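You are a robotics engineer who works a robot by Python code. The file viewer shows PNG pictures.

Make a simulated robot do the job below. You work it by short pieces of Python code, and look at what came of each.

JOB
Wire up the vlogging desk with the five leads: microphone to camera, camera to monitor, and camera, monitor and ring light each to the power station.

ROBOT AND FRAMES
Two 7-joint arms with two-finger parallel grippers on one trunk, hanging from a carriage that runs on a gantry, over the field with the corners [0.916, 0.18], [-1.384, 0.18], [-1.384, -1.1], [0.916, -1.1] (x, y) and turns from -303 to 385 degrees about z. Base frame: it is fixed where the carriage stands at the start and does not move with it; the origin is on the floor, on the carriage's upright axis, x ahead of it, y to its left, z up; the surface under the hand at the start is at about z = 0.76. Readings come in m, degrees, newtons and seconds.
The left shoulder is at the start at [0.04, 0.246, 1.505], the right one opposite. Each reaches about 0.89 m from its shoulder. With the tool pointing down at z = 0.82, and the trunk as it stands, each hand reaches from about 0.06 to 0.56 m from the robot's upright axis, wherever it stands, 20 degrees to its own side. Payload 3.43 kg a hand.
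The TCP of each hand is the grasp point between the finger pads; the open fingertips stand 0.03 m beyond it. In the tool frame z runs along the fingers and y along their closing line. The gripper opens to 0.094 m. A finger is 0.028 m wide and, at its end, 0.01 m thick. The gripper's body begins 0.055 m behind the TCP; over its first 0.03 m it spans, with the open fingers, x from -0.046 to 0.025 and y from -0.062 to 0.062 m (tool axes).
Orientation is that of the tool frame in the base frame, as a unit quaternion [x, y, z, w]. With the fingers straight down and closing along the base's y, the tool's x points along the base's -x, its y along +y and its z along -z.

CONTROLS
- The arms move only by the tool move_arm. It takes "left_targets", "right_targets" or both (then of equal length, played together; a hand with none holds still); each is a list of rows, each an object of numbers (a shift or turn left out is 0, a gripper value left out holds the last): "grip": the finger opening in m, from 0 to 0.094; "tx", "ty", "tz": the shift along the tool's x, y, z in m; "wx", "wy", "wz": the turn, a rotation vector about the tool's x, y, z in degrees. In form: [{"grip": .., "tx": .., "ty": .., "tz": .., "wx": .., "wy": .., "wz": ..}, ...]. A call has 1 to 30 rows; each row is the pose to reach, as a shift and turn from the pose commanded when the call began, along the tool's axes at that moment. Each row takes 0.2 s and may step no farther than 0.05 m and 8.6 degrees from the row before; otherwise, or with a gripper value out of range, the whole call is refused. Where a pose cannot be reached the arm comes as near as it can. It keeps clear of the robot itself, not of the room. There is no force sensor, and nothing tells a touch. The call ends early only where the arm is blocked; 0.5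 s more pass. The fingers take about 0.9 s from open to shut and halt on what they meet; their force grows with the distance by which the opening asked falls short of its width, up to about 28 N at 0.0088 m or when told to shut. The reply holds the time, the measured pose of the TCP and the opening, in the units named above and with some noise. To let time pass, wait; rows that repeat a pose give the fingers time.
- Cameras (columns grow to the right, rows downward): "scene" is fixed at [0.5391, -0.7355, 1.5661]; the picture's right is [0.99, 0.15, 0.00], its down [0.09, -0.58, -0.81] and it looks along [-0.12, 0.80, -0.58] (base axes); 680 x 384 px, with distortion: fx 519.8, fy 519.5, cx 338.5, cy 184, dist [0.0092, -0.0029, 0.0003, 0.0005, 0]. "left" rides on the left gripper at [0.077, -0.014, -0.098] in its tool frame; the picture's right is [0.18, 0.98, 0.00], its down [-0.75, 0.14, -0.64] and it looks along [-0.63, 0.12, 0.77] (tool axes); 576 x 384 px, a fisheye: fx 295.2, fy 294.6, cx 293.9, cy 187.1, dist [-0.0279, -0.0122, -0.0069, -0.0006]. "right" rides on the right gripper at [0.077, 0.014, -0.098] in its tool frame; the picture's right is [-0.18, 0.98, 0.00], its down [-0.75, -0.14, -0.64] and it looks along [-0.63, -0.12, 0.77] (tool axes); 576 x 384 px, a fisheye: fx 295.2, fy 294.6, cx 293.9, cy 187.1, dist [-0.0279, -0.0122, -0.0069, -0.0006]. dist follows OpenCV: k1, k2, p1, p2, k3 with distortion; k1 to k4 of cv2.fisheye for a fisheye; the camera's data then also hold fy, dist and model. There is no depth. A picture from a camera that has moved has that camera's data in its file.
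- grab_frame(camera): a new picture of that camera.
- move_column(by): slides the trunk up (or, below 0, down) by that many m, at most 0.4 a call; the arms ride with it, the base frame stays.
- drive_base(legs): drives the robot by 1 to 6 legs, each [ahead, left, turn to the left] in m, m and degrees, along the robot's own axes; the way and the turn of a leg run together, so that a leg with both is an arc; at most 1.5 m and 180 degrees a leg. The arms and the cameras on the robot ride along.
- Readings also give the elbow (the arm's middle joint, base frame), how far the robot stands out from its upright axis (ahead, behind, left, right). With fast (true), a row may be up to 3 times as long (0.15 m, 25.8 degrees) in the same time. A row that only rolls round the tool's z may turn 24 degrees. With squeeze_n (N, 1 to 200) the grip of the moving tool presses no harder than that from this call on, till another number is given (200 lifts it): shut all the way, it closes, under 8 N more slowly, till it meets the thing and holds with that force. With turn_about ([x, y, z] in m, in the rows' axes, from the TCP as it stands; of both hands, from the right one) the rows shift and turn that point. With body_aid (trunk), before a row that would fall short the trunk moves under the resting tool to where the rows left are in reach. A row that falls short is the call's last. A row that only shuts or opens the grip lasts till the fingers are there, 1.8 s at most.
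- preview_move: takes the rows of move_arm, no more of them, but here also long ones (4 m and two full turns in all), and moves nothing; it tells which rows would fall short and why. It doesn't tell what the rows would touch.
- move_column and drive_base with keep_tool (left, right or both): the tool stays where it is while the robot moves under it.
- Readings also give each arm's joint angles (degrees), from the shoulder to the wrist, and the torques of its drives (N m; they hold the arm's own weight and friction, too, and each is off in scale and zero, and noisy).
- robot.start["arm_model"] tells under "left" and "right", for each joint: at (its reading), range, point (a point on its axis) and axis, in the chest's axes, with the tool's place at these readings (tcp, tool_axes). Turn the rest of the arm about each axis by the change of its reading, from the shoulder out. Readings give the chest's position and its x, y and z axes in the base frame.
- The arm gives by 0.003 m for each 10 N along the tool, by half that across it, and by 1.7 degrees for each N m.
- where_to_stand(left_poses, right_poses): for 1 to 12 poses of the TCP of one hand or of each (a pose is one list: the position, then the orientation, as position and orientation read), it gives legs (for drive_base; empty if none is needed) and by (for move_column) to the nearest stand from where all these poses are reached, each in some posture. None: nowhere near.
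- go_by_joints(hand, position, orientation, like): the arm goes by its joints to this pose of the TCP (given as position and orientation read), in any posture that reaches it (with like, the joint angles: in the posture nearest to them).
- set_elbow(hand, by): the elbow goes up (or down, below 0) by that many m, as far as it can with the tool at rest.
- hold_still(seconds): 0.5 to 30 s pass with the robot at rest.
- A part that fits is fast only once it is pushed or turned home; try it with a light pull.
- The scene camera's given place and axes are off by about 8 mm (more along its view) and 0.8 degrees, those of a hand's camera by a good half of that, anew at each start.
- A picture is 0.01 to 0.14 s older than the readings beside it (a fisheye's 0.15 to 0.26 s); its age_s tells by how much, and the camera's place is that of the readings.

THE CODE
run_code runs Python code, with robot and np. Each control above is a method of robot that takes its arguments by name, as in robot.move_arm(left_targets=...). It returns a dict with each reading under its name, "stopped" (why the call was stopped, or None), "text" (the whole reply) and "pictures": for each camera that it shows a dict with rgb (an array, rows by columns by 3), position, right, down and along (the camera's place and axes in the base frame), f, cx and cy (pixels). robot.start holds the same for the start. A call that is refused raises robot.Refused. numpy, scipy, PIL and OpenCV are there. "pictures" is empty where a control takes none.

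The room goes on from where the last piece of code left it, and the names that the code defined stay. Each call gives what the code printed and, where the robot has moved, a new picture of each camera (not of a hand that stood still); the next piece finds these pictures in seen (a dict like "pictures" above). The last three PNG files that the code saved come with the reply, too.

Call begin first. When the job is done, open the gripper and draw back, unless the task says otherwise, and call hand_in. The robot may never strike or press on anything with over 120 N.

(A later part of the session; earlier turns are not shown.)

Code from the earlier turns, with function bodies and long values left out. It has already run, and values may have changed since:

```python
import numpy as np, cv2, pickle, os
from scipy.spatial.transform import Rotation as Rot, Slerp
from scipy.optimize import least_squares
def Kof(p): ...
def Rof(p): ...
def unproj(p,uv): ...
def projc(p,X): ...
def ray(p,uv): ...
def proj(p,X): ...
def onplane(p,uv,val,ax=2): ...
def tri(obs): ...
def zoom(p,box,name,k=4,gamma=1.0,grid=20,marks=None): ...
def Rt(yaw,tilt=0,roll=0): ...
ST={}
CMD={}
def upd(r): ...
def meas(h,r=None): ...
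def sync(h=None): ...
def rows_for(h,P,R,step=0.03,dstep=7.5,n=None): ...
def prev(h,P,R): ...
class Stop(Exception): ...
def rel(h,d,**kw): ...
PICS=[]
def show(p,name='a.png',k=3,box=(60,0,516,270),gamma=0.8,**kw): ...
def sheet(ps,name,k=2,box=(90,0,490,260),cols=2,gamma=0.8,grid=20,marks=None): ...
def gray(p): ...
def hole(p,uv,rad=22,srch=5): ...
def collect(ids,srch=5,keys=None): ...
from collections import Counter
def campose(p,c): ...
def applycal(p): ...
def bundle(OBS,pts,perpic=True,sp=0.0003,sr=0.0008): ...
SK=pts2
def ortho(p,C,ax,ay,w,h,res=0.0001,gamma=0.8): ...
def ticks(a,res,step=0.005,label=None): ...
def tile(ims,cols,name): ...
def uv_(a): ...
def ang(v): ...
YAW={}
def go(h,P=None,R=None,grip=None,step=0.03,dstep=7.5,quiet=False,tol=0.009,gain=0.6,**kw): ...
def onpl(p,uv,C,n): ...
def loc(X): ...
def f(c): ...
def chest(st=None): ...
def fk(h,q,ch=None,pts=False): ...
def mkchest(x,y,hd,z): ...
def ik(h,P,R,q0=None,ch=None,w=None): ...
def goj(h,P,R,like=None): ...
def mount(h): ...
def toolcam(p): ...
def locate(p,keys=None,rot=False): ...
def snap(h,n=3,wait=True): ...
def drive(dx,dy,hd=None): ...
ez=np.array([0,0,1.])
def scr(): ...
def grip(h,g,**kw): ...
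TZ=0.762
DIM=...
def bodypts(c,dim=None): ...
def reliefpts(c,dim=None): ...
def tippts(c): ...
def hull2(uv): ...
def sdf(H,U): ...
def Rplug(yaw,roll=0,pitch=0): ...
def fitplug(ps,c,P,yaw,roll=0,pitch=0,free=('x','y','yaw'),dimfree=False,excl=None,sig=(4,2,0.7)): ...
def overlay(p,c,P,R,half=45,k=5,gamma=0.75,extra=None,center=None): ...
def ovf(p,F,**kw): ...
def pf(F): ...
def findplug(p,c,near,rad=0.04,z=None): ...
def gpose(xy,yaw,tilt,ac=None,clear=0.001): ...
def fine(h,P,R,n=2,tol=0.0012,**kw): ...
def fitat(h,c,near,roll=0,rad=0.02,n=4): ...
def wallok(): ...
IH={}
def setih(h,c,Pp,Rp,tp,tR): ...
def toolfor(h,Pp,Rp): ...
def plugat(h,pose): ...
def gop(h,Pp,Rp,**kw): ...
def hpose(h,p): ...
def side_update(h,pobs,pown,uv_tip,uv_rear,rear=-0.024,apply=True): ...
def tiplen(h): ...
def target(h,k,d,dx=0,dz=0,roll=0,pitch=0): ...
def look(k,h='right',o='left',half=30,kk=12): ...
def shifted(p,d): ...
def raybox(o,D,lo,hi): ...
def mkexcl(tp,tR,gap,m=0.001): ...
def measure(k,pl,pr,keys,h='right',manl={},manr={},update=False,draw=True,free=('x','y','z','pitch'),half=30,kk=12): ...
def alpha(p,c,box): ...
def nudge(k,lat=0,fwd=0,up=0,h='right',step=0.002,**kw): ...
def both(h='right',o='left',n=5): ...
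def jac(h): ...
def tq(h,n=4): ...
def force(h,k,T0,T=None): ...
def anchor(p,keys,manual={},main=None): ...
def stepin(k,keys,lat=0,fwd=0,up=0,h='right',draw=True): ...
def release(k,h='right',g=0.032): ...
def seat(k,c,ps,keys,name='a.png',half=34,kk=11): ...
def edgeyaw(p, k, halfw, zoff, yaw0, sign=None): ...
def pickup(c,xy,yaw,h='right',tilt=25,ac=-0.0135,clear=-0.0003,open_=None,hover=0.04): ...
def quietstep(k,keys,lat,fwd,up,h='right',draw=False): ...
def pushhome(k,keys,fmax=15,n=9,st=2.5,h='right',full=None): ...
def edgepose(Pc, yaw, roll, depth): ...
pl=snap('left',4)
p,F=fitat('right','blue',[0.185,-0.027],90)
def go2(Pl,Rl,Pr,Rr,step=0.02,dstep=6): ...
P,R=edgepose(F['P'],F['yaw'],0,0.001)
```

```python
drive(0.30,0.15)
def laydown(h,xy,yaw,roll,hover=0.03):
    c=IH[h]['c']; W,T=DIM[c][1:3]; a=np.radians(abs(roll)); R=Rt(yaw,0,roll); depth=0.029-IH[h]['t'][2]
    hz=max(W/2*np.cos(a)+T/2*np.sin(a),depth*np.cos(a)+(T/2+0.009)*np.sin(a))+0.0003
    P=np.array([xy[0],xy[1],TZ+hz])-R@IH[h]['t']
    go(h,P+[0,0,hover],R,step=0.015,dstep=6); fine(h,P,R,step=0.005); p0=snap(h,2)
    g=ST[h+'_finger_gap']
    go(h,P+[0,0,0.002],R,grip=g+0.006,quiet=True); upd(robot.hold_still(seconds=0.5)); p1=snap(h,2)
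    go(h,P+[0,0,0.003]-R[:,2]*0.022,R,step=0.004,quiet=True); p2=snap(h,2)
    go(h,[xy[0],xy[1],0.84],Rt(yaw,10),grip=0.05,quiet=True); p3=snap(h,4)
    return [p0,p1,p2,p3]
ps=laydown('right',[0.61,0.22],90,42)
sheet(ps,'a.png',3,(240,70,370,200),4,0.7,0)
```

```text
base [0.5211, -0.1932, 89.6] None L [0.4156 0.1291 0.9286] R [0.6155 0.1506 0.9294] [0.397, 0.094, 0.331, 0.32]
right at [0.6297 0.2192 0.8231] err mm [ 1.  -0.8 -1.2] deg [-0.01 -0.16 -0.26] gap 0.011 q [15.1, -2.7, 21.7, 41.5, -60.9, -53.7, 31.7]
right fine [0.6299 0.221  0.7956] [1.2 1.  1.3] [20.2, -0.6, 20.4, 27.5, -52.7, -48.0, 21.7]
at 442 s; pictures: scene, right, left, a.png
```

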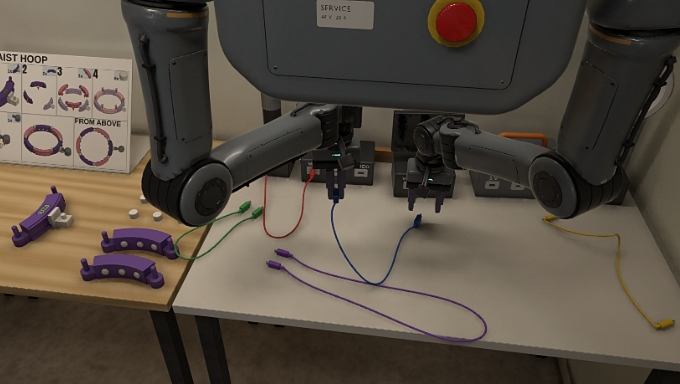

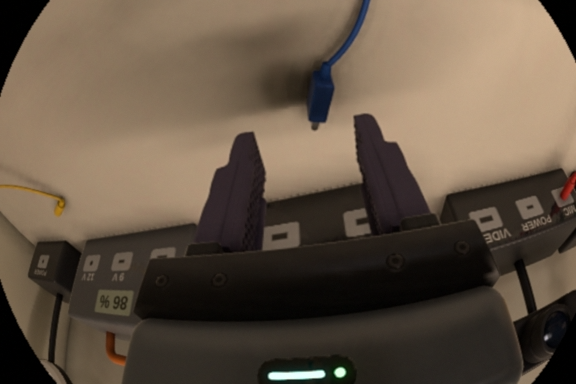

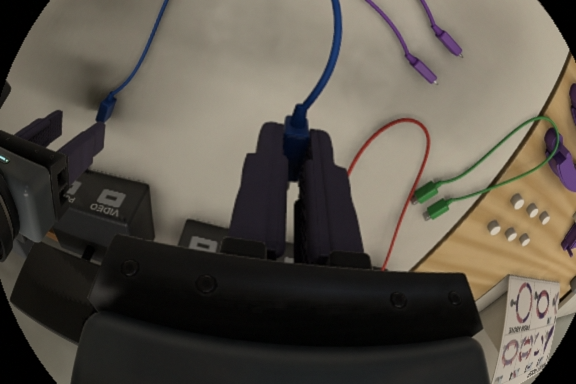

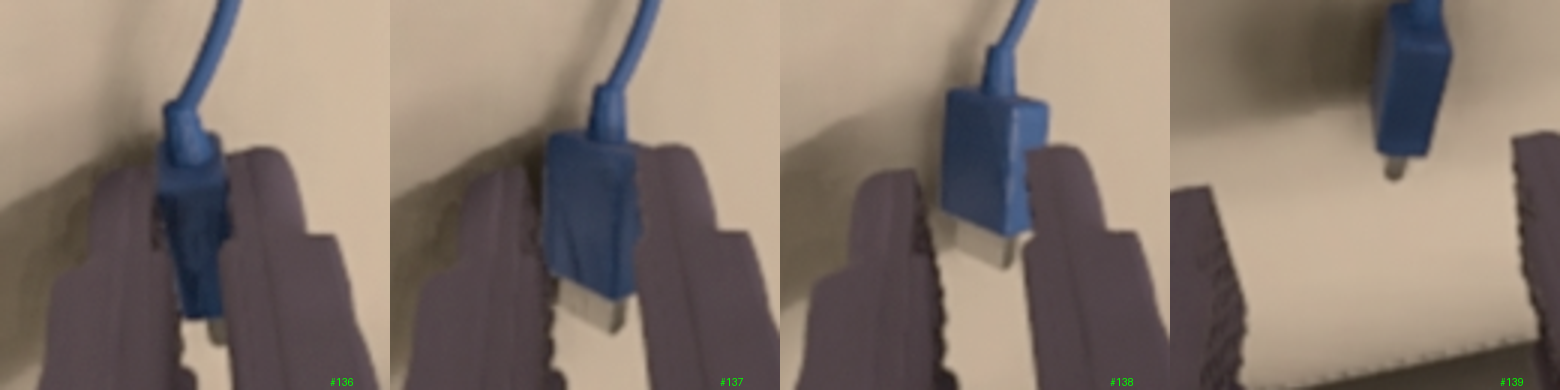

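```python
go('left',[0.43,0.2,0.83],Rt(90,0),step=0.015); fine('left',np.array([0.43,0.2,0.8005]),Rt(90,0),step=0.005); grip('left',0.035)
go('left',[0.42,0.18,0.88],Rt(90,10),grip=0.094)
r=upd(robot.move_column(by=-0.04)); sync()
SK0={k:v.copy() for k,v in SK.items()}
go('right',[0.61,0.24,0.85],Rt(96,30),grip=0.094); p=snap('right'); ps=[p]
zoom(p,(200,60,420,220),'a.png',4,0.7)
for k in('monV','monP'): SK[k]=SK0[k]+[0,0.013,-0.005]; print(proj(p,SK[k]),hole(p,proj(p,SK[k])[0],srch=7))
```

```text
left at [0.4311 0.199  0.8303] err mm [ 1.1 -1.   0.3] deg [-0.32  0.    0.4 ] gap 0.0108 q [2.7, -2.7, -22.6, 70.8, 5.0, -74.5, 18.4]
left fine [0.4295 0.1993 0.8008] [-0.5 -0.7  0.3] [4.7, -3.5, -22.1, 63.2, 4.4, -68.9, 18.3]
left gap 0.0348 pos [0.4297 0.1994 0.801 ] tq [9.99, -4.44, -0.31, 8.07, 0.02, -0.01, -0.03]
left at [0.4195 0.1798 0.8803] err mm [-0.5 -0.2  0.3] deg [ 0.14 -0.24 -0.1 ] gap 0.094 q [-6.1, 5.5, -29.5, 90.6, 10.6, -73.3, 19.7]
right at [0.6065 0.2409 0.851 ] err mm [-3.5  0.9  1. ] deg [ 0.14 -0.44 -0.25] gap 0.0939 q [5.1, 18.0, -49.2, 87.3, 10.8, -55.3, 36.6]
[[342.7112 155.7871]] (array([341.5229, 155.1705]), np.float32(135.25804))
[[252.9404 169.791 ]] (array([250.571 , 168.5166]), np.float32(107.068436))
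at 451 s; pictures: scene, right, left, a.png
```

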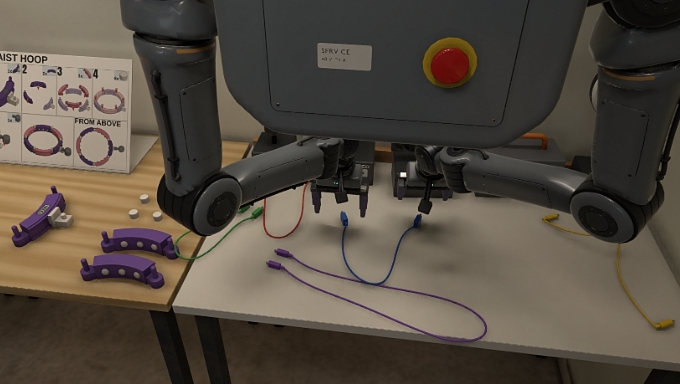

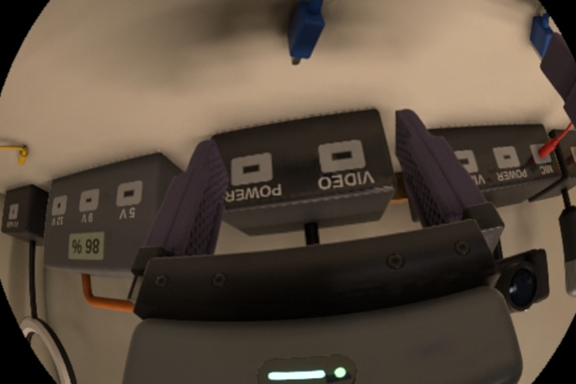

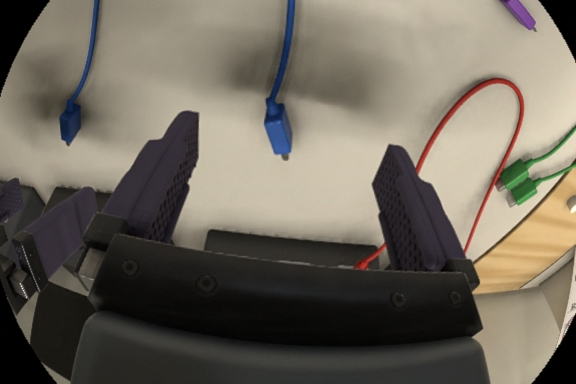

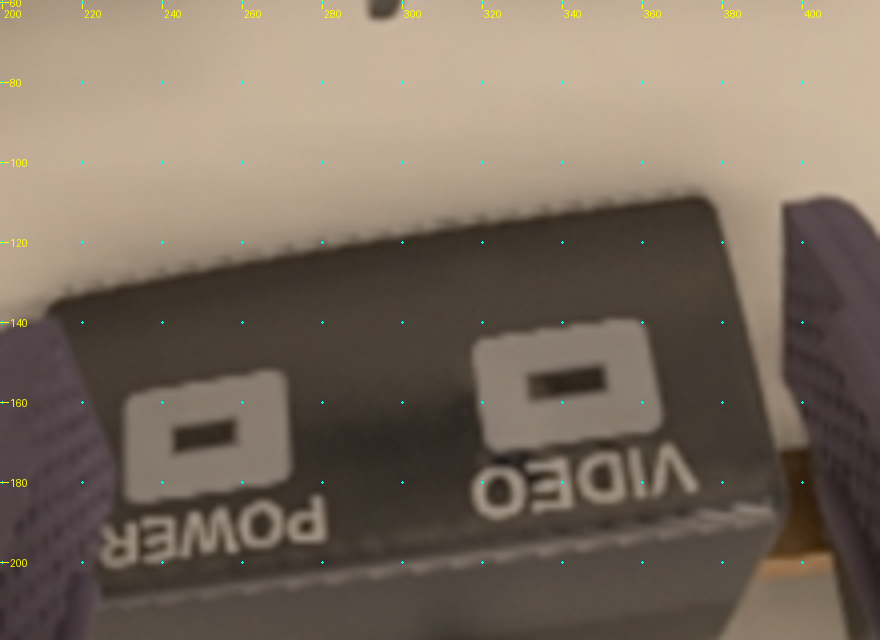

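```python
go('left',[0.34,0.15,0.92],Rt(90,10),quiet=True)
for P,R in[([0.67,0.25,0.85],Rt(120,30)),([0.57,0.25,0.86],Rt(70,25)),([0.60,0.26,0.89],Rt(96,10)),([0.62,0.24,0.835],Rt(96,40))]:
    go('right',P,R,quiet=True); ps.append(snap('right'))
def resurvey(ps,move,fixed):
    O=collect([p['id'] for p in ps],keys=move+fixed,srch=6); ids=sorted({i for i,k,u in O})
    def f(x):
        X=dict(SK); 
        for j,k in enumerate(move): X[k]=x[3*j:3*j+3]
        D=x[3*len(move):].reshape(-1,6); res=[]
        for i,k,u in O:
            res.append((proj(shifted(PICS[i],D[ids.index(i)]),X[k])[0]-u)/(0.12 if k in move else 0.3))
        res.append((D/([.0005]*3+[.001]*3)).ravel()); res.append([(X[k][2]-0.8024)/0.0003 for k in move])
        return np.concatenate(res)
    s=least_squares(f,np.r_[np.concatenate([SK[k] for k in move]),np.zeros(6*len(ids))],x_scale=1e-3,loss='soft_l1')
    print(Counter(k for i,k,u in O),'rms',np.sqrt((s.fun**2).mean()))
    for j,k in enumerate(move): print(k,s.x[3*j:3*j+3],'from start',((s.x[3*j:3*j+3]-SK0[k])*1000).round(1)); SK[k]=s.x[3*j:3*j+3]
    if len(move)>1:
        a=ang(SK[move[-1]]-SK[move[0]])+90; print('yaw',a,np.linalg.norm(SK[move[-1]]-SK[move[0]]))
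        for k in move: YAW[k]=a
resurvey(ps,['monV','monP'],['camP','camV','v5','v9','v12'])
go('right',[0.78,0.15,0.93],Rt(90,20),quiet=True)
go('left',[0.5,0.18,0.9],Rt(80,0),grip=0.04,quiet=True)
go('left',[0.605,0.215,0.835],Rt(72,0))
p=snap('left',4); xy,yw=findplug(p,'blue',[0.605,0.21],0.02,0.772); F=fitplug([p],'blue',list(xy)+[0.772],yw,90,free=('x','y','yaw','roll')); pf(F); tile([ovf(p,F)],1,'a.png')
```

```text
Counter({'monP': 5, 'monV': 5, 'camP': 4, 'v5': 4, 'v9': 4, 'v12': 2, 'camV': 2}) rms 0.5627957275316366
monV [0.5775 0.3223 0.8023] from start [ 0.4 11.9 -5.1]
monP [0.6491 0.3298 0.8024] from start [ 0.5 10.  -5.1]
yaw 95.96682669691843 0.07202994212144156
left at [0.6054 0.2129 0.8355] err mm [ 0.4 -2.1  0.5] deg [ 0.11 -0.35  0.18] gap 0.0397 q [22.7, -10.8, -43.5, 51.2, -28.9, -72.6, 54.1]
blue [0.5992 0.2223 0.772 ] yaw 71.8 roll 91.9 pitch 0.0 dim [27.  20.3 11. ] rms 0.067
at 467 s; pictures: scene, right, left, a.png
```

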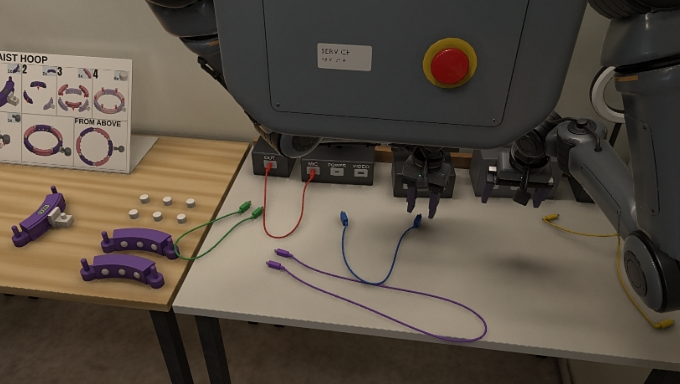

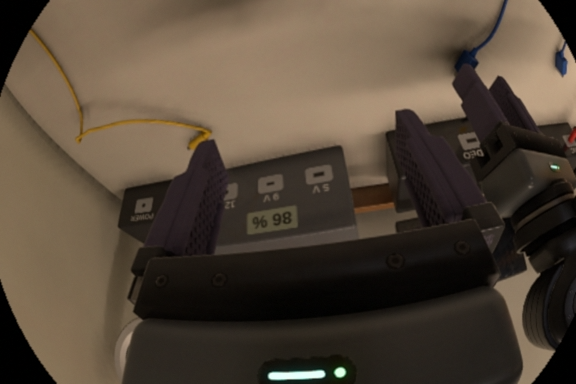

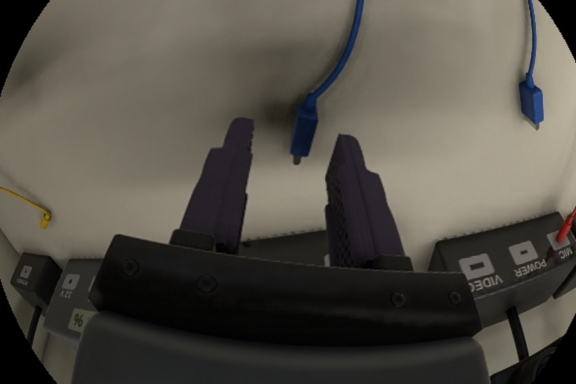

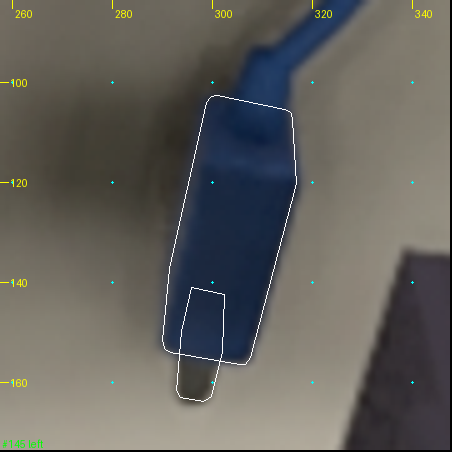

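```python
def tipgrab(c,F,h='left',gapx=0.0008,roll=0):
    W=DIM[c][1]; f=uv_(F['yaw']); R=Rt(F['yaw'],0,roll)
    def pose(F): return F['P']*[1,1,0]+[0,0,TZ+W/2]+uv_(F['yaw'])*(DIM[c][0]/2+0.0136+gapx)+R[:,2]*(W/2-0.0015-0.029)
    P=pose(F)
    go(h,P+[0,0,0.02],R,grip=0.026,quiet=True); fine(h,P,R,step=0.005)
    for it in range(3):
        p0=snap(h,4); F0=fitplug([p0],c,F['P'],F['yaw'],F['roll'],free=('x','y','yaw','roll'),sig=(2,.7),excl=mkexcl(p0['tp'],p0['tR'],ST[h+'_finger_gap'])); pf(F0)
        e=(pose(F0)-p0['tp'])*[1,1,0]; print(' err',(e@R*1000).round(1))
        if abs(e@f)<0.0006 and np.linalg.norm(e)<0.0015: break
        rel(h,e,gain=0,quiet=True)
    t=p0['tR'].T@(F0['P']-[0,0,0.001]-p0['tp']); t[1]=0
    grip(h,0); IH[h]=dict(c=c,t=t,R=Rt(0,0).T@Rplug(0,90)); print('in hand',t)
    rel(h,[0,0,0.03],step=0.008,quiet=True); p2=snap(h,4)
    return [ovf(p0,F0,half=45,k=5),overlay(p2,c,*plugat(h,(p2['tp'],p2['tR'])),half=45,k=5)]
tile(tipgrab('blue',F),2,'a.png')
```

```text
!! time: 468.0
left_position: [0.6074, 0.2402, 0.8168]
left_orientation: [-0.589, 0.808, 0.0, -0.001]
left_finger_gap: 0.0257
left_joint angles: [31.7, -15.0, -46.2, 33.6, -29.9, -63.0, 56.0]
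left_joint torques: [15.78, -8.81, 1.54, 6.92, 0.1, -0.17, -0.05]
left_elbow: [0.3832, 0.0294, 1.1843]
left hand out of reach, approached as far as the arm can: row 2 (row 2: the arm would meet the robot's body; short by 0.011 m and 0.0 degrees)
right_position: [0.7788, 0.1502, 0.9307]
right_orientation: [-0.696, 0.697, 0.124, 0.121]
right_finger_gap: 0.0939
right_joint angles: [-22.0, 18.8, -2.0, 116.4, -36.8, -68.4, 49.0]
right_joint torques: [3.03, 4.28, 3.17, 8.74, 0.43, 0.15, 0.15]
right_elbow: [0.8769, -0.2532, 1.1375]
left joints allow a turn about the tool's z of: [90.0, 0.0]
trunk travel left (down, up): [-0.678, 0.103]
robot x, y, heading: [0.5211, -0.1932, 89.6]
stands out: [0.488, 0.114, 0.316, 0.421]
chest position: [0.5202, -0.1981, 1.4462]
chest axes: [[0.0028, 1.0, 0.0], [-1.0, 0.0028, 0.0], [0.0, 0.0, 1.0]]
Traceback (most recent call last):
  File "code70", line 16, in <module>
    tile(tipgrab('blue',F),2,'a.png')
         ~~~~~~~^^^^^^^^^^
  File "code70", line 6, in tipgrab
    go(h,P+[0,0,0.02],R,grip=0.026,quiet=True); fine(h,P,R,step=0.005)
    ~~^^^^^^^^^^^^^^^^^^^^^^^^^^^^^^^^^^^^^^^^
  File "code14", line 15, in go
    print('!!',r['text']); sync(h); raise Stop(str(r['stopped']))
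                                    ^^^^^^^^^^^^^^^^^^^^^^^^^^^^^
Stop: None
at 468 s; pictures: scene, left
```

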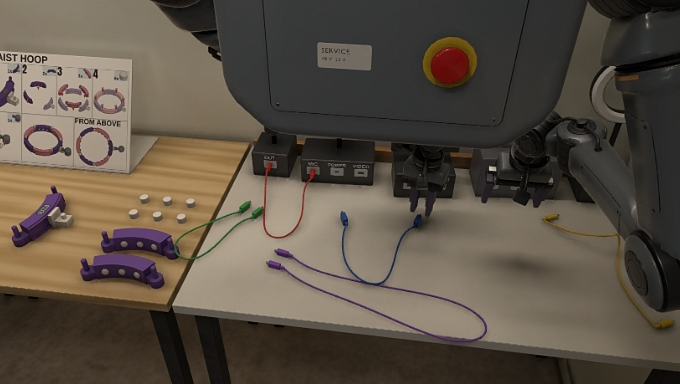

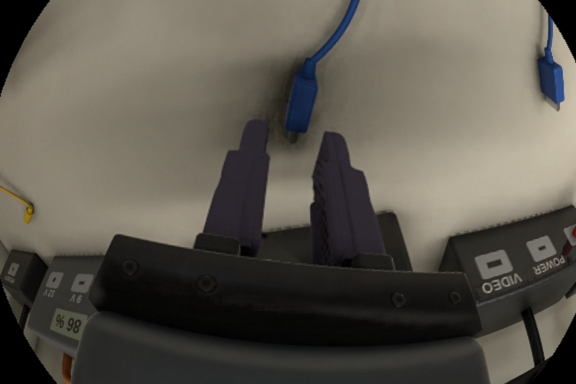

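```python
go('left',[0.59,0.22,0.85],Rt(72,0),quiet=True)
def drivek(dx,dy,keep):
    x,y,a=ST['robot x, y, heading']; c,s=np.cos(np.radians(a)),np.sin(np.radians(a))
    r=upd(robot.drive_base(legs=[[float(c*dx+s*dy),float(-s*dx+c*dy),0]],keep_tool=keep)); upd(robot.hold_still(seconds=0.5)); sync()
    print('base',ST['robot x, y, heading'],r['stopped'],'L',meas('left')[0],'R',meas('right')[0],ST['stands out'])
drivek(0.10,0.02,'left')
tile(tipgrab('blue',F),2,'a.png')
for y,z in[(0.2,0.87),(0.15,0.87),(0.15,0.92)]:
    Ph=np.array([0.60,y,z])
    for lean in(45,55):
        RA=Rt(90,0,-lean); RB=Rt(90,25,90-lean)
        print(y,z,lean,ik('left',Ph-RA@IH['left']['t'],RA)[0].round(0),ik('right',Ph-RB@[0,0,0.028],RB)[0].round(0))
```

```text
base [0.6189, -0.182, 89.9] None L [0.5906 0.2214 0.8532] R [0.8787 0.1702 0.9313] [0.447, 0.114, 0.316, 0.42]
left fine [0.6082 0.2482 0.7941] [ 0.3 -0.6  1.6] [23.4, -0.6, -43.3, 51.1, -37.4, -64.2, 57.7]
blue [0.5986 0.2231 0.772 ] yaw 71.2 roll 90.7 pitch 0.0 dim [27.  20.3 11. ] rms 0.068
 err [-1.1  0.4  0. ]
blue [0.5995 0.2234 0.772 ] yaw 70.9 roll 90.6 pitch 0.0 dim [27.  20.3 11. ] rms 0.065
 err [ 0.2 -0.6  0. ]
left gap 0.0035 pos [0.6075 0.2501 0.7929] tq [14.62, -5.59, 2.25, 7.4, 0.07, -0.01, -0.03]
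in hand [0.0281 0.     0.0223]
0.2 0.87 45 [ 16.  20. -35.  74. -63. -17.  92.] [-13.   8. -22.  94. -31. -29.  62.]
0.2 0.87 55 [ 18.  22. -39.  69. -60.  -1.  88.] [-18.  -2. -17.  97. -24. -43.  44.]
0.15 0.87 45 [  9.  24. -36.  85. -59. -18.  94.] [-21.  10. -23. 100. -28. -28.  60.]
0.15 0.87 55 [ 10.  26. -39.  80. -56.  -2.  91.] [-25.   1. -20. 103. -20. -41.  42.]
0.15 0.92 45 [ 13.  30. -40.  95. -60. -17. 106.] [-21.  13. -24. 109. -29. -34.  66.]
0.15 0.92 55 [ 11.  32. -41.  91. -56.  -3. 101.] [-26.   1. -21. 112. -22. -49.  46.]
at 480 s; pictures: scene, right, left, a.png
```

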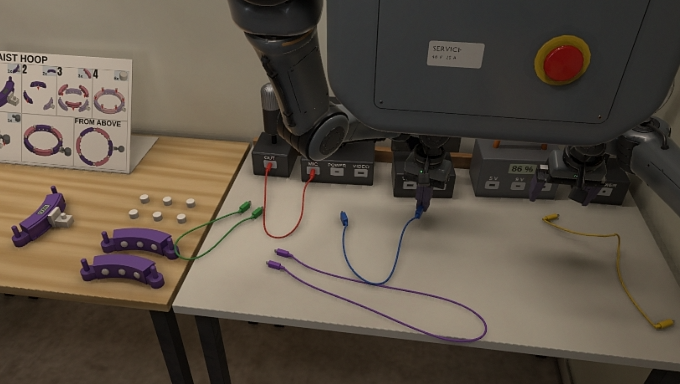

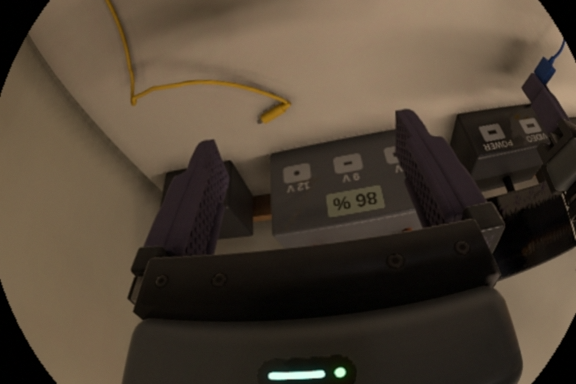

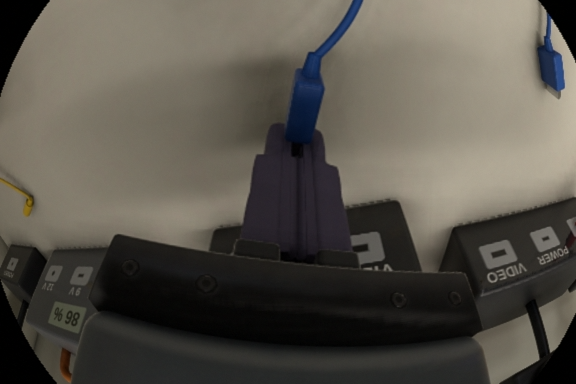

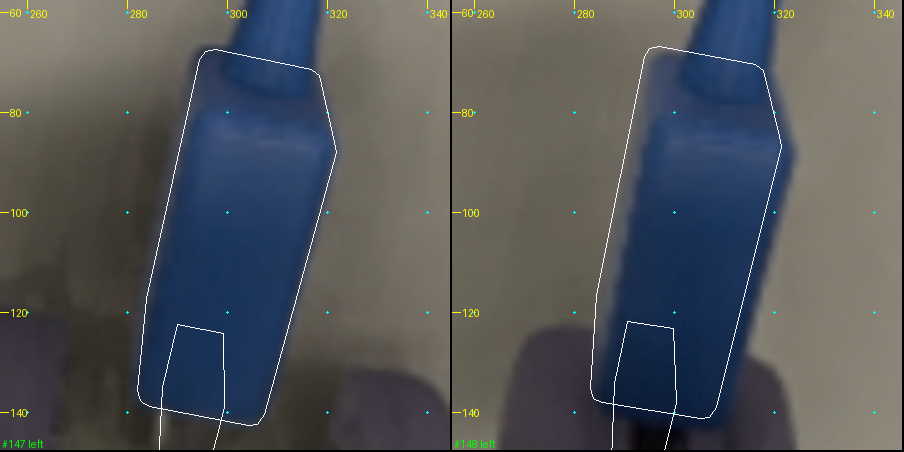

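```python
def bgrasp_t(c,tilt=25,ac=-0.0155,below=0.0005):
    R=Rt(0,tilt); corner=0.014*R[:,0]+0.029*R[:,2]
    return R.T@(corner+np.array([-ac,0,DIM[c][2]/2+below]))
def handover_prep(Ph,yaw=90,lean=40,back=0.03):
    c=IH['left']['c']; RA=Rt(yaw,0,-lean); RB=Rt(yaw,25,90-lean); Ph=np.array(Ph)
    go('left',Ph-Rt(yaw,0)@IH['left']['t'],Rt(yaw,0),step=0.015,dstep=6,quiet=True)
    go('left',Ph-RA@IH['left']['t'],RA,step=0.015,dstep=6)
    PB=Ph-RB@bgrasp_t(c)
    go('right',PB-RB[:,2]*0.09,RB,grip=DIM[c][1]+0.016)
    print(prev('right',PB,RB))
    go('right',PB-RB[:,2]*back,RB,step=0.015)
    return Ph,Rplug(yaw,90-lean),RB
Ph,Rp,RB=handover_prep([0.60,0.17,0.87])
def hlook(c,Ph,Rp,half=50,k=7,excl=None):
    pl,pr=both(); e=Rot.from_matrix(Rp).as_euler('ZYX',degrees=True)
    exl=mkexcl(pl['tp'],pl['tR'],ST['left_finger_gap']); exr=mkexcl(pr['tp'],pr['tR'],ST['right_finger_gap'])
    def ex2(p,U):
        if p['cam']=='right': return exr(p,U)
        return exr(p,U)
    F=fitplug([pl,pr],c,Ph,e[0],e[2],-e[1],free=('x','y','z','yaw','pitch'),excl=ex2,sig=(2.5,1.5,.7)); pf(F)
    g=ST['right_finger_gap']/2
    fing=[pr['tp']+pr['tR']@[x,y,0.029] for x in(-.0136,.0136) for y in(g,-g)]
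    Rq=Rplug(F['yaw'],F['roll'],F['pitch'])
    tile([overlay(q,c,F['P'],Rq,half=half,k=k,extra=proj(q,fing),gamma=0.65) for q in(pl,pr)],2,'a.png')
    print('plug in right tool',((F['P']-pr['tp'])@pr['tR']*1000).round(1),'want',(bgrasp_t(c)*1000).round(1),'rot',Rot.from_matrix(pr['tR'].T@Rq@(Rt(0,25).T).T).as_rotvec(degrees=True).round(1))
    return F,Rq,pl,pr
F,Rq,pl,pr=hlook('blue',Ph,Rp,60,6)
```

```text
left at [0.5873 0.198  0.8859] err mm [ 1.7 -0.1 -1.2] deg [-0.18 -0.02  0.02] gap 0.0035 q [2.2, -7.4, 8.1, 77.3, -81.0, -57.5, 70.4]
right at [0.6824 0.1191 0.94  ] err mm [-0.2  2.2  0.7] deg [ 0.07 -0.16  0.06] gap 0.0363 q [-30.0, -3.5, 4.8, 110.0, -58.4, -31.4, 59.2]
every row is in reach
right at [0.6404 0.1398 0.9027] err mm [-0.5 -2.5 -1.6] deg [ 0.2  -0.27  0.15] gap 0.0363 q [-25.7, -6.8, 0.0, 99.8, -49.7, -31.6, 50.1]
blue [0.6005 0.1721 0.8694] yaw 90.0 roll 50.0 pitch 1.0 dim [27.  20.3 11. ] rms 0.166
plug in right tool [-7.8 -0.6 61.1] want [-2.6  0.  30.1] rot [-0.4 -0.7 -0.4]
at 487 s; pictures: scene, right, left, a.png
```

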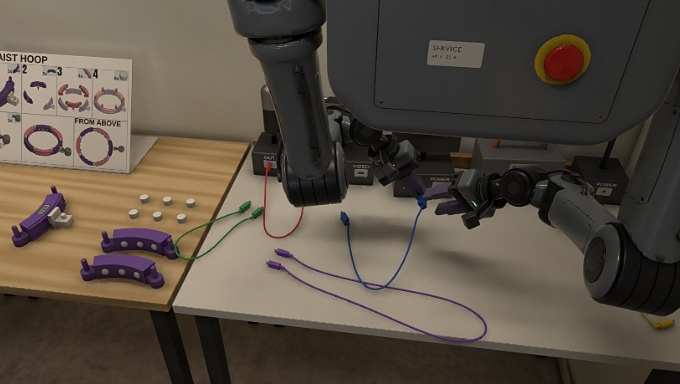

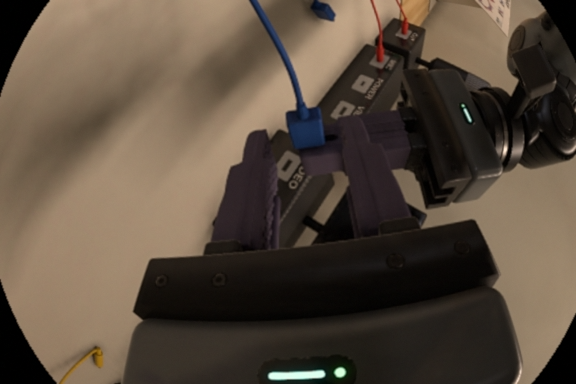

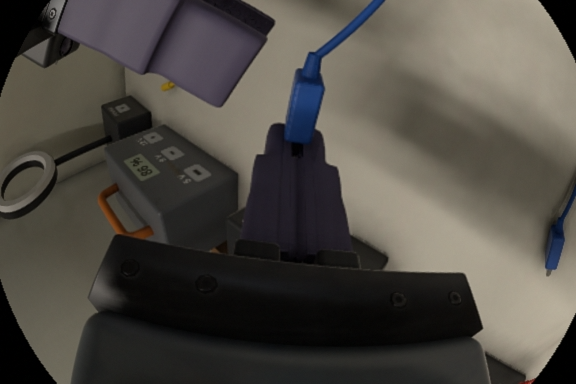

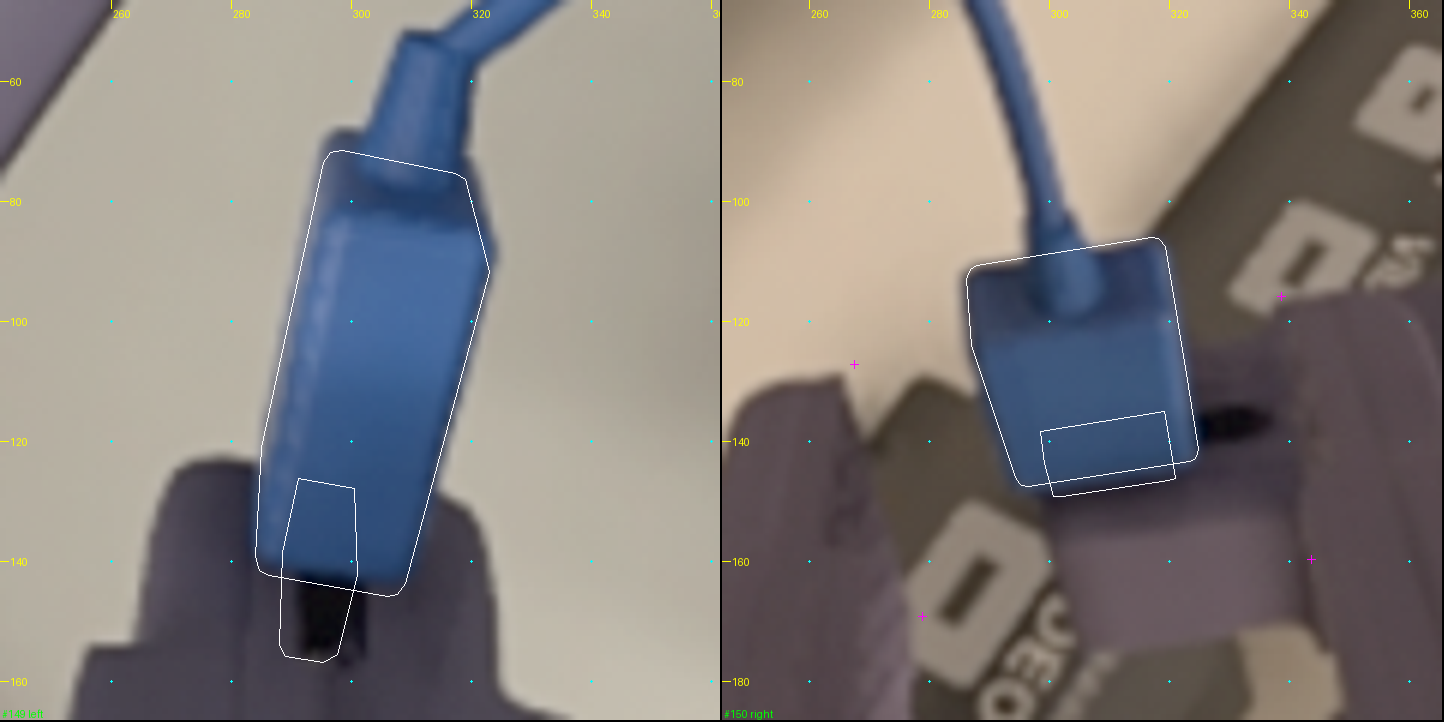

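```python
def toolrel(h,d,**kw): return rel(h,CMD[h][1]@np.array(d),gain=0,quiet=True,**kw)
toolrel('right',[-0.004,-0.0006,0.030],step=0.005)
F,Rq,pl,pr=hlook('blue',F['P'],Rq,60,6)
```

```text
blue [0.6004 0.1745 0.8692] yaw 88.0 roll 50.0 pitch 2.7 dim [27.  20.3 11. ] rms 0.217
plug in right tool [-2.9  1.6 32.9] want [-2.6  0.  30.1] rot [-0.4 -3.2 -0.5]
at 490 s; pictures: scene, right, a.png
```

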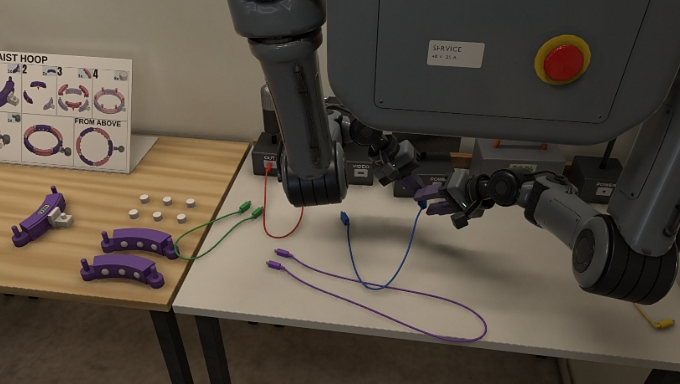

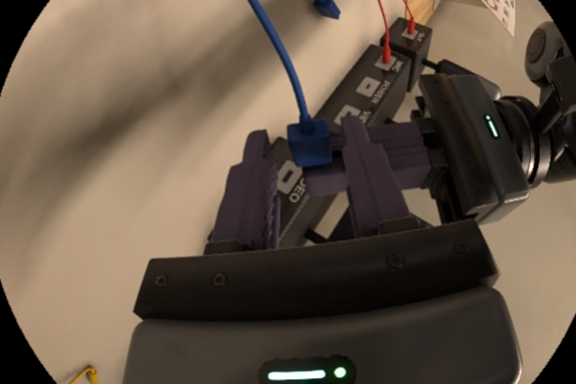

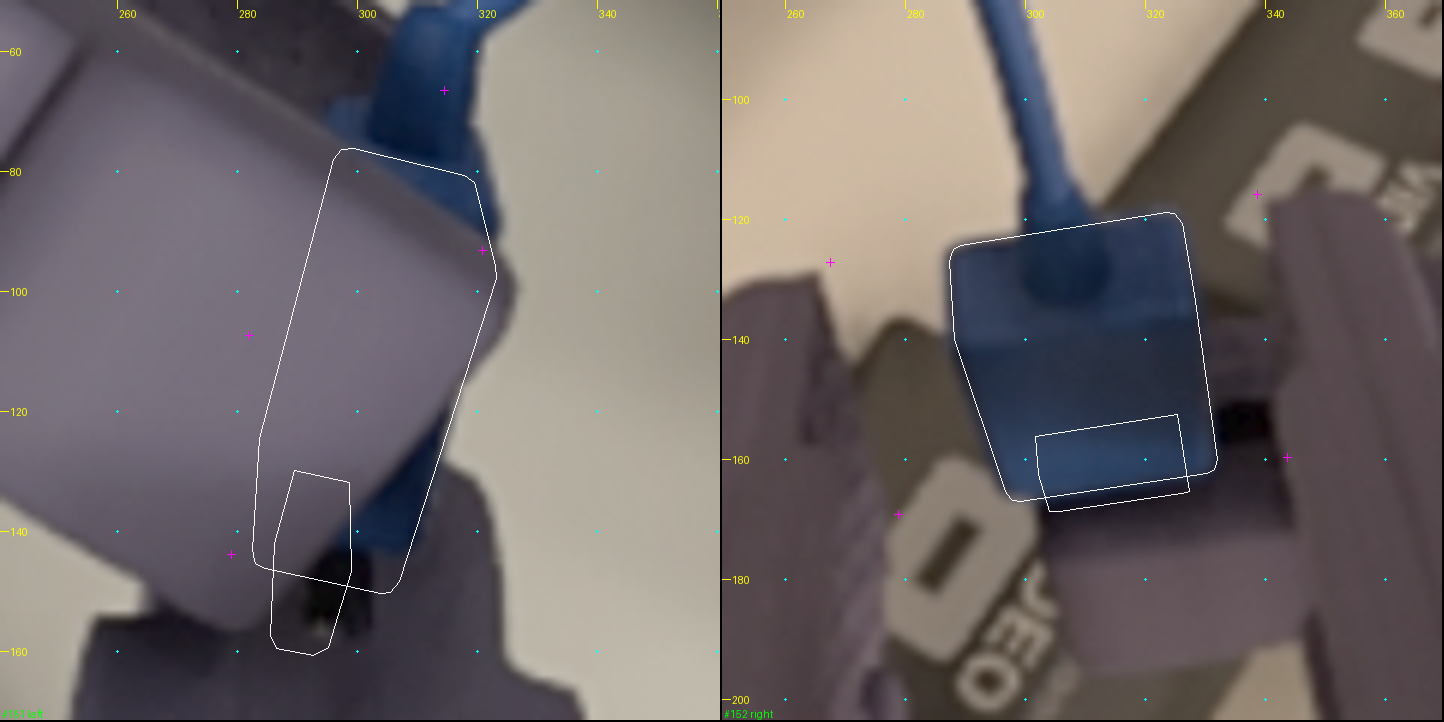

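```python
def handover_finish(c,tilt=25):
    grip('right',0); grip('left',0.02)
    RA=CMD['left'][1]; rel('left',-RA[:,2]*0.03-RA[:,0]*0.008,step=0.008,quiet=True); rel('left',-RA[:,2]*0.05,grip=0.094,quiet=True)
    IH['right']=dict(c=c,t=bgrasp_t(c)+[0,-0.0006,0.001],R=Rt(0,tilt).T@Rplug(0)); sync('right')
toolrel('right',[-0.0005,0.0018,0],step=0.005)
handover_finish('blue')
pl,pr=both(); Pq,Rq=plugat('right',(pr['tp'],pr['tR']))
tile([overlay(q,'blue',Pq,Rq,half=50,k=7,gamma=0.65) for q in(pl,pr)],2,'a.png')
```

```text
right gap 0.0196 pos [0.622  0.1572 0.8875] tq [2.41, -4.71, -1.8, 8.62, -0.73, 0.87, 0.13]
left gap 0.0205 pos [0.5872 0.1981 0.8861] tq [9.83, -3.47, -1.27, 7.62, -0.3, 0.59, -0.02]
at 496 s; pictures: scene, right, left, a.png
```

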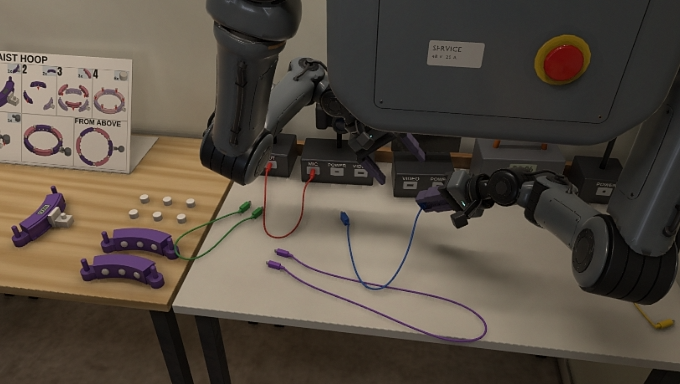

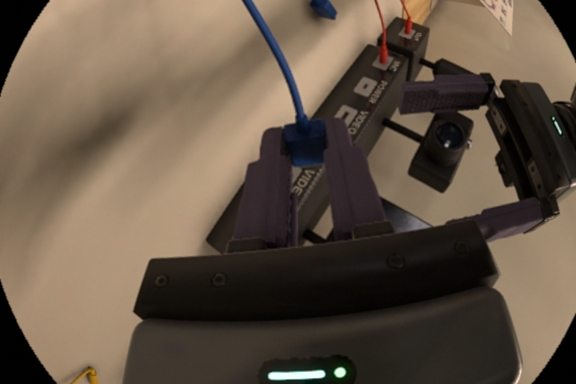

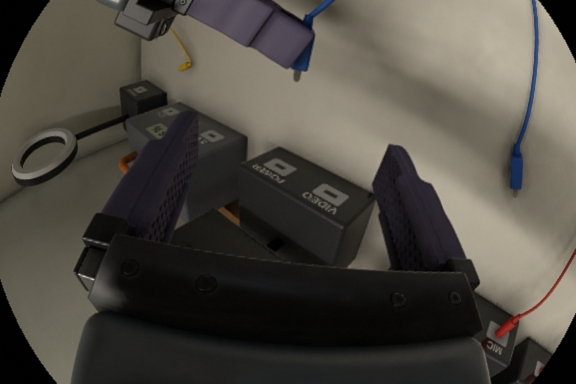

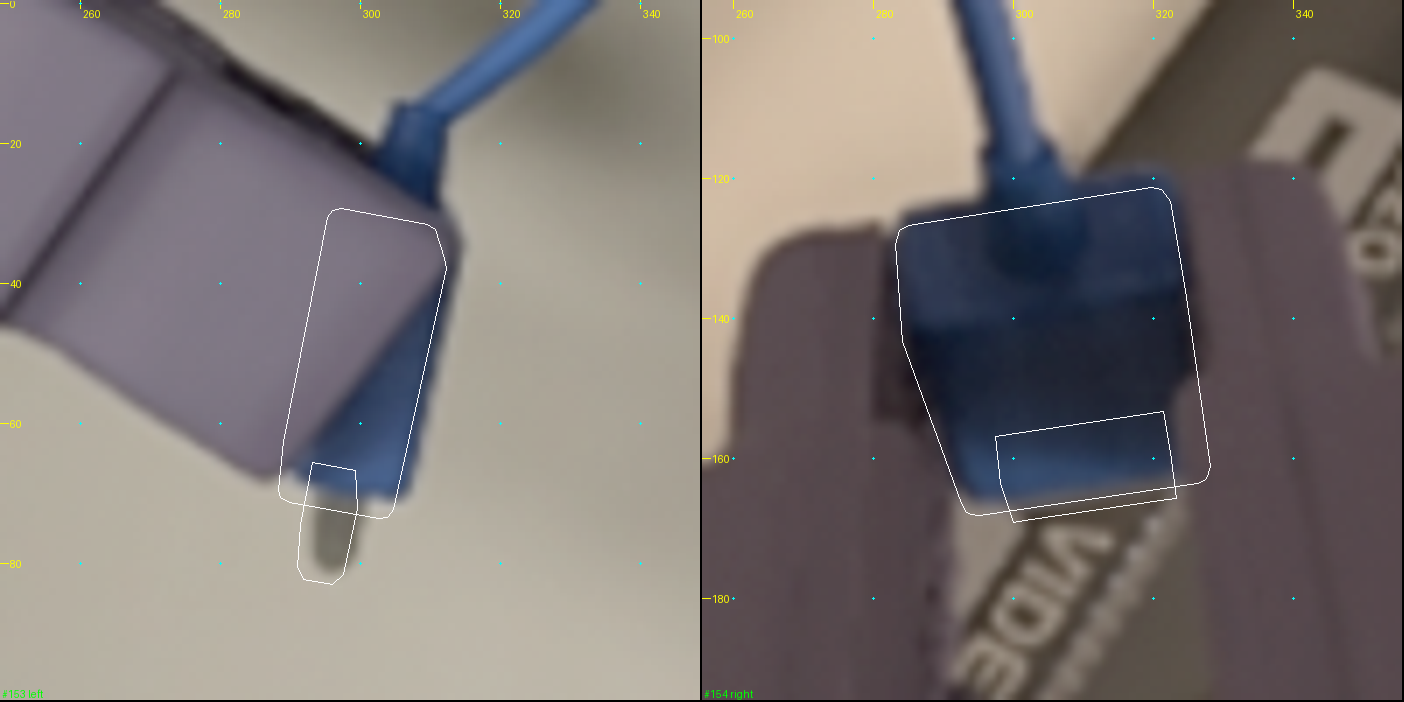

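```python
def ih_side(pl,pr,h='right',half=50,k=7):
    c=IH[h]['c']; Pq,Rq=plugat(h,(pr['tp'],pr['tR'])); ex_=mkexcl(pr['tp'],pr['tR'],ST[h+'_finger_gap'],0.002)
    tl=toolcam(pl); 
    # work in a frame in which the plug lies level
    def conv(p):
        q=dict(p); q['position']=Rq.T@(p['position']-Pq); M=Rq.T@Rof(p); q['right'],q['down'],q['along']=M.T; return q
    a,b=conv(pl),conv(pr); ex_=mkexcl(Rq.T@(pr['tp']-Pq),Rq.T@pr['tR'],ST[h+'_finger_gap'],0.002)
    F=fitplug([a,b],c,[0,0,0],0,0,0,free=('x','y','z','pitch'),excl=ex_,sig=(2,1,.7)); pf(F)
    P2=Pq+Rq@F['P']; R2=Rq@Rplug(0,0,F['pitch']); IH[h]['t']=(P2-pr['tp'])@pr['tR']; IH[h]['R']=pr['tR'].T@R2; print(IH[h]['t'])
    return [overlay(q,c,P2,R2,half=half,k=k,gamma=0.65) for q in(pl,pr)]
tile(ih_side(pl,pr),2,'b.png')
go('left',[0.42,0.17,0.94],Rt(60,25))
gop('right',[0.59,0.2,0.85],Rplug(96),step=0.015,dstep=6)
gop('right',SK['monV']-uv_(96)*0.05,Rplug(96),step=0.015,dstep=6)
fine('right',*target('right','monV',0.009),step=0.012)
def observe(k,dx=-0.095,dy=-0.085,dz=0.026,yaw=42):
    P=SK[k]+uv_(YAW[k]-90)*dx+uv_(YAW[k])*dy+ez*dz; R=Rt(yaw+YAW[k]-90,40)
    go('left',P+[-0.02,-0.02,0.04],R,grip=0.094,quiet=True); go('left',P,R)
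observe('monV')
MONK=['monV','monP']
pl,pr=both(); d,F=measure('monV',pl,pr,MONK,half=36,kk=11,free=('x','y','z'))
```

```text
blue [-0.0014  0.0003 -0.0004] yaw 0.0 roll 0.0 pitch 0.9 dim [27.  20.3 11. ] rms 0.134
[-0.0011 -0.0003  0.0309]
left at [0.4208 0.171  0.9413] err mm [0.8 1.  1.3] deg [-0.01 -0.12  0.25] gap 0.0941 q [-7.8, 45.0, -28.9, 117.6, -40.6, -49.8, 59.2]
right at [0.5911 0.186  0.8783] err mm [-0.  -0.4  0.5] deg [ 0.3  -0.28  0.07] gap 0.0196 q [-0.2, 1.5, -56.7, 87.2, 43.7, -63.3, 7.4]
right at [0.5834 0.2597 0.8297] err mm [-0.4  0.7 -0.4] deg [-0.21 -0.31  0.07] gap 0.0196 q [6.2, -7.6, -43.9, 66.6, 27.6, -54.1, 12.4]
right fine [0.5833 0.2767 0.8303] [ 1.5 -1.2  0.2] [8.1, -8.8, -41.8, 64.0, 25.4, -53.0, 12.8]
left at [0.4937 0.2273 0.8247] err mm [ 1.8 -0.6 -3.6] deg [ 0.13 -0.1  -0.24] gap 0.0941 q [-0.2, 30.7, -41.6, 86.8, -15.7, -22.8, 23.8]
  no anchor left
  anchor right ['monP', 'monV'] [-0.8 -1.   1.3] res [[-0.1, 0.3], [0.0, -0.0]]
FIT tip lat,fwd,up [  0.1 -10.2   1.5] (by own camera+in-hand [ -0.1 -11.2   1.8] ) yaw 0.2 pitch 0.1 roll 0.3 rms 0.095 inhand [-2.  -0.5 31.6]
at 506 s; pictures: scene, right, left, b.png, a.png
```

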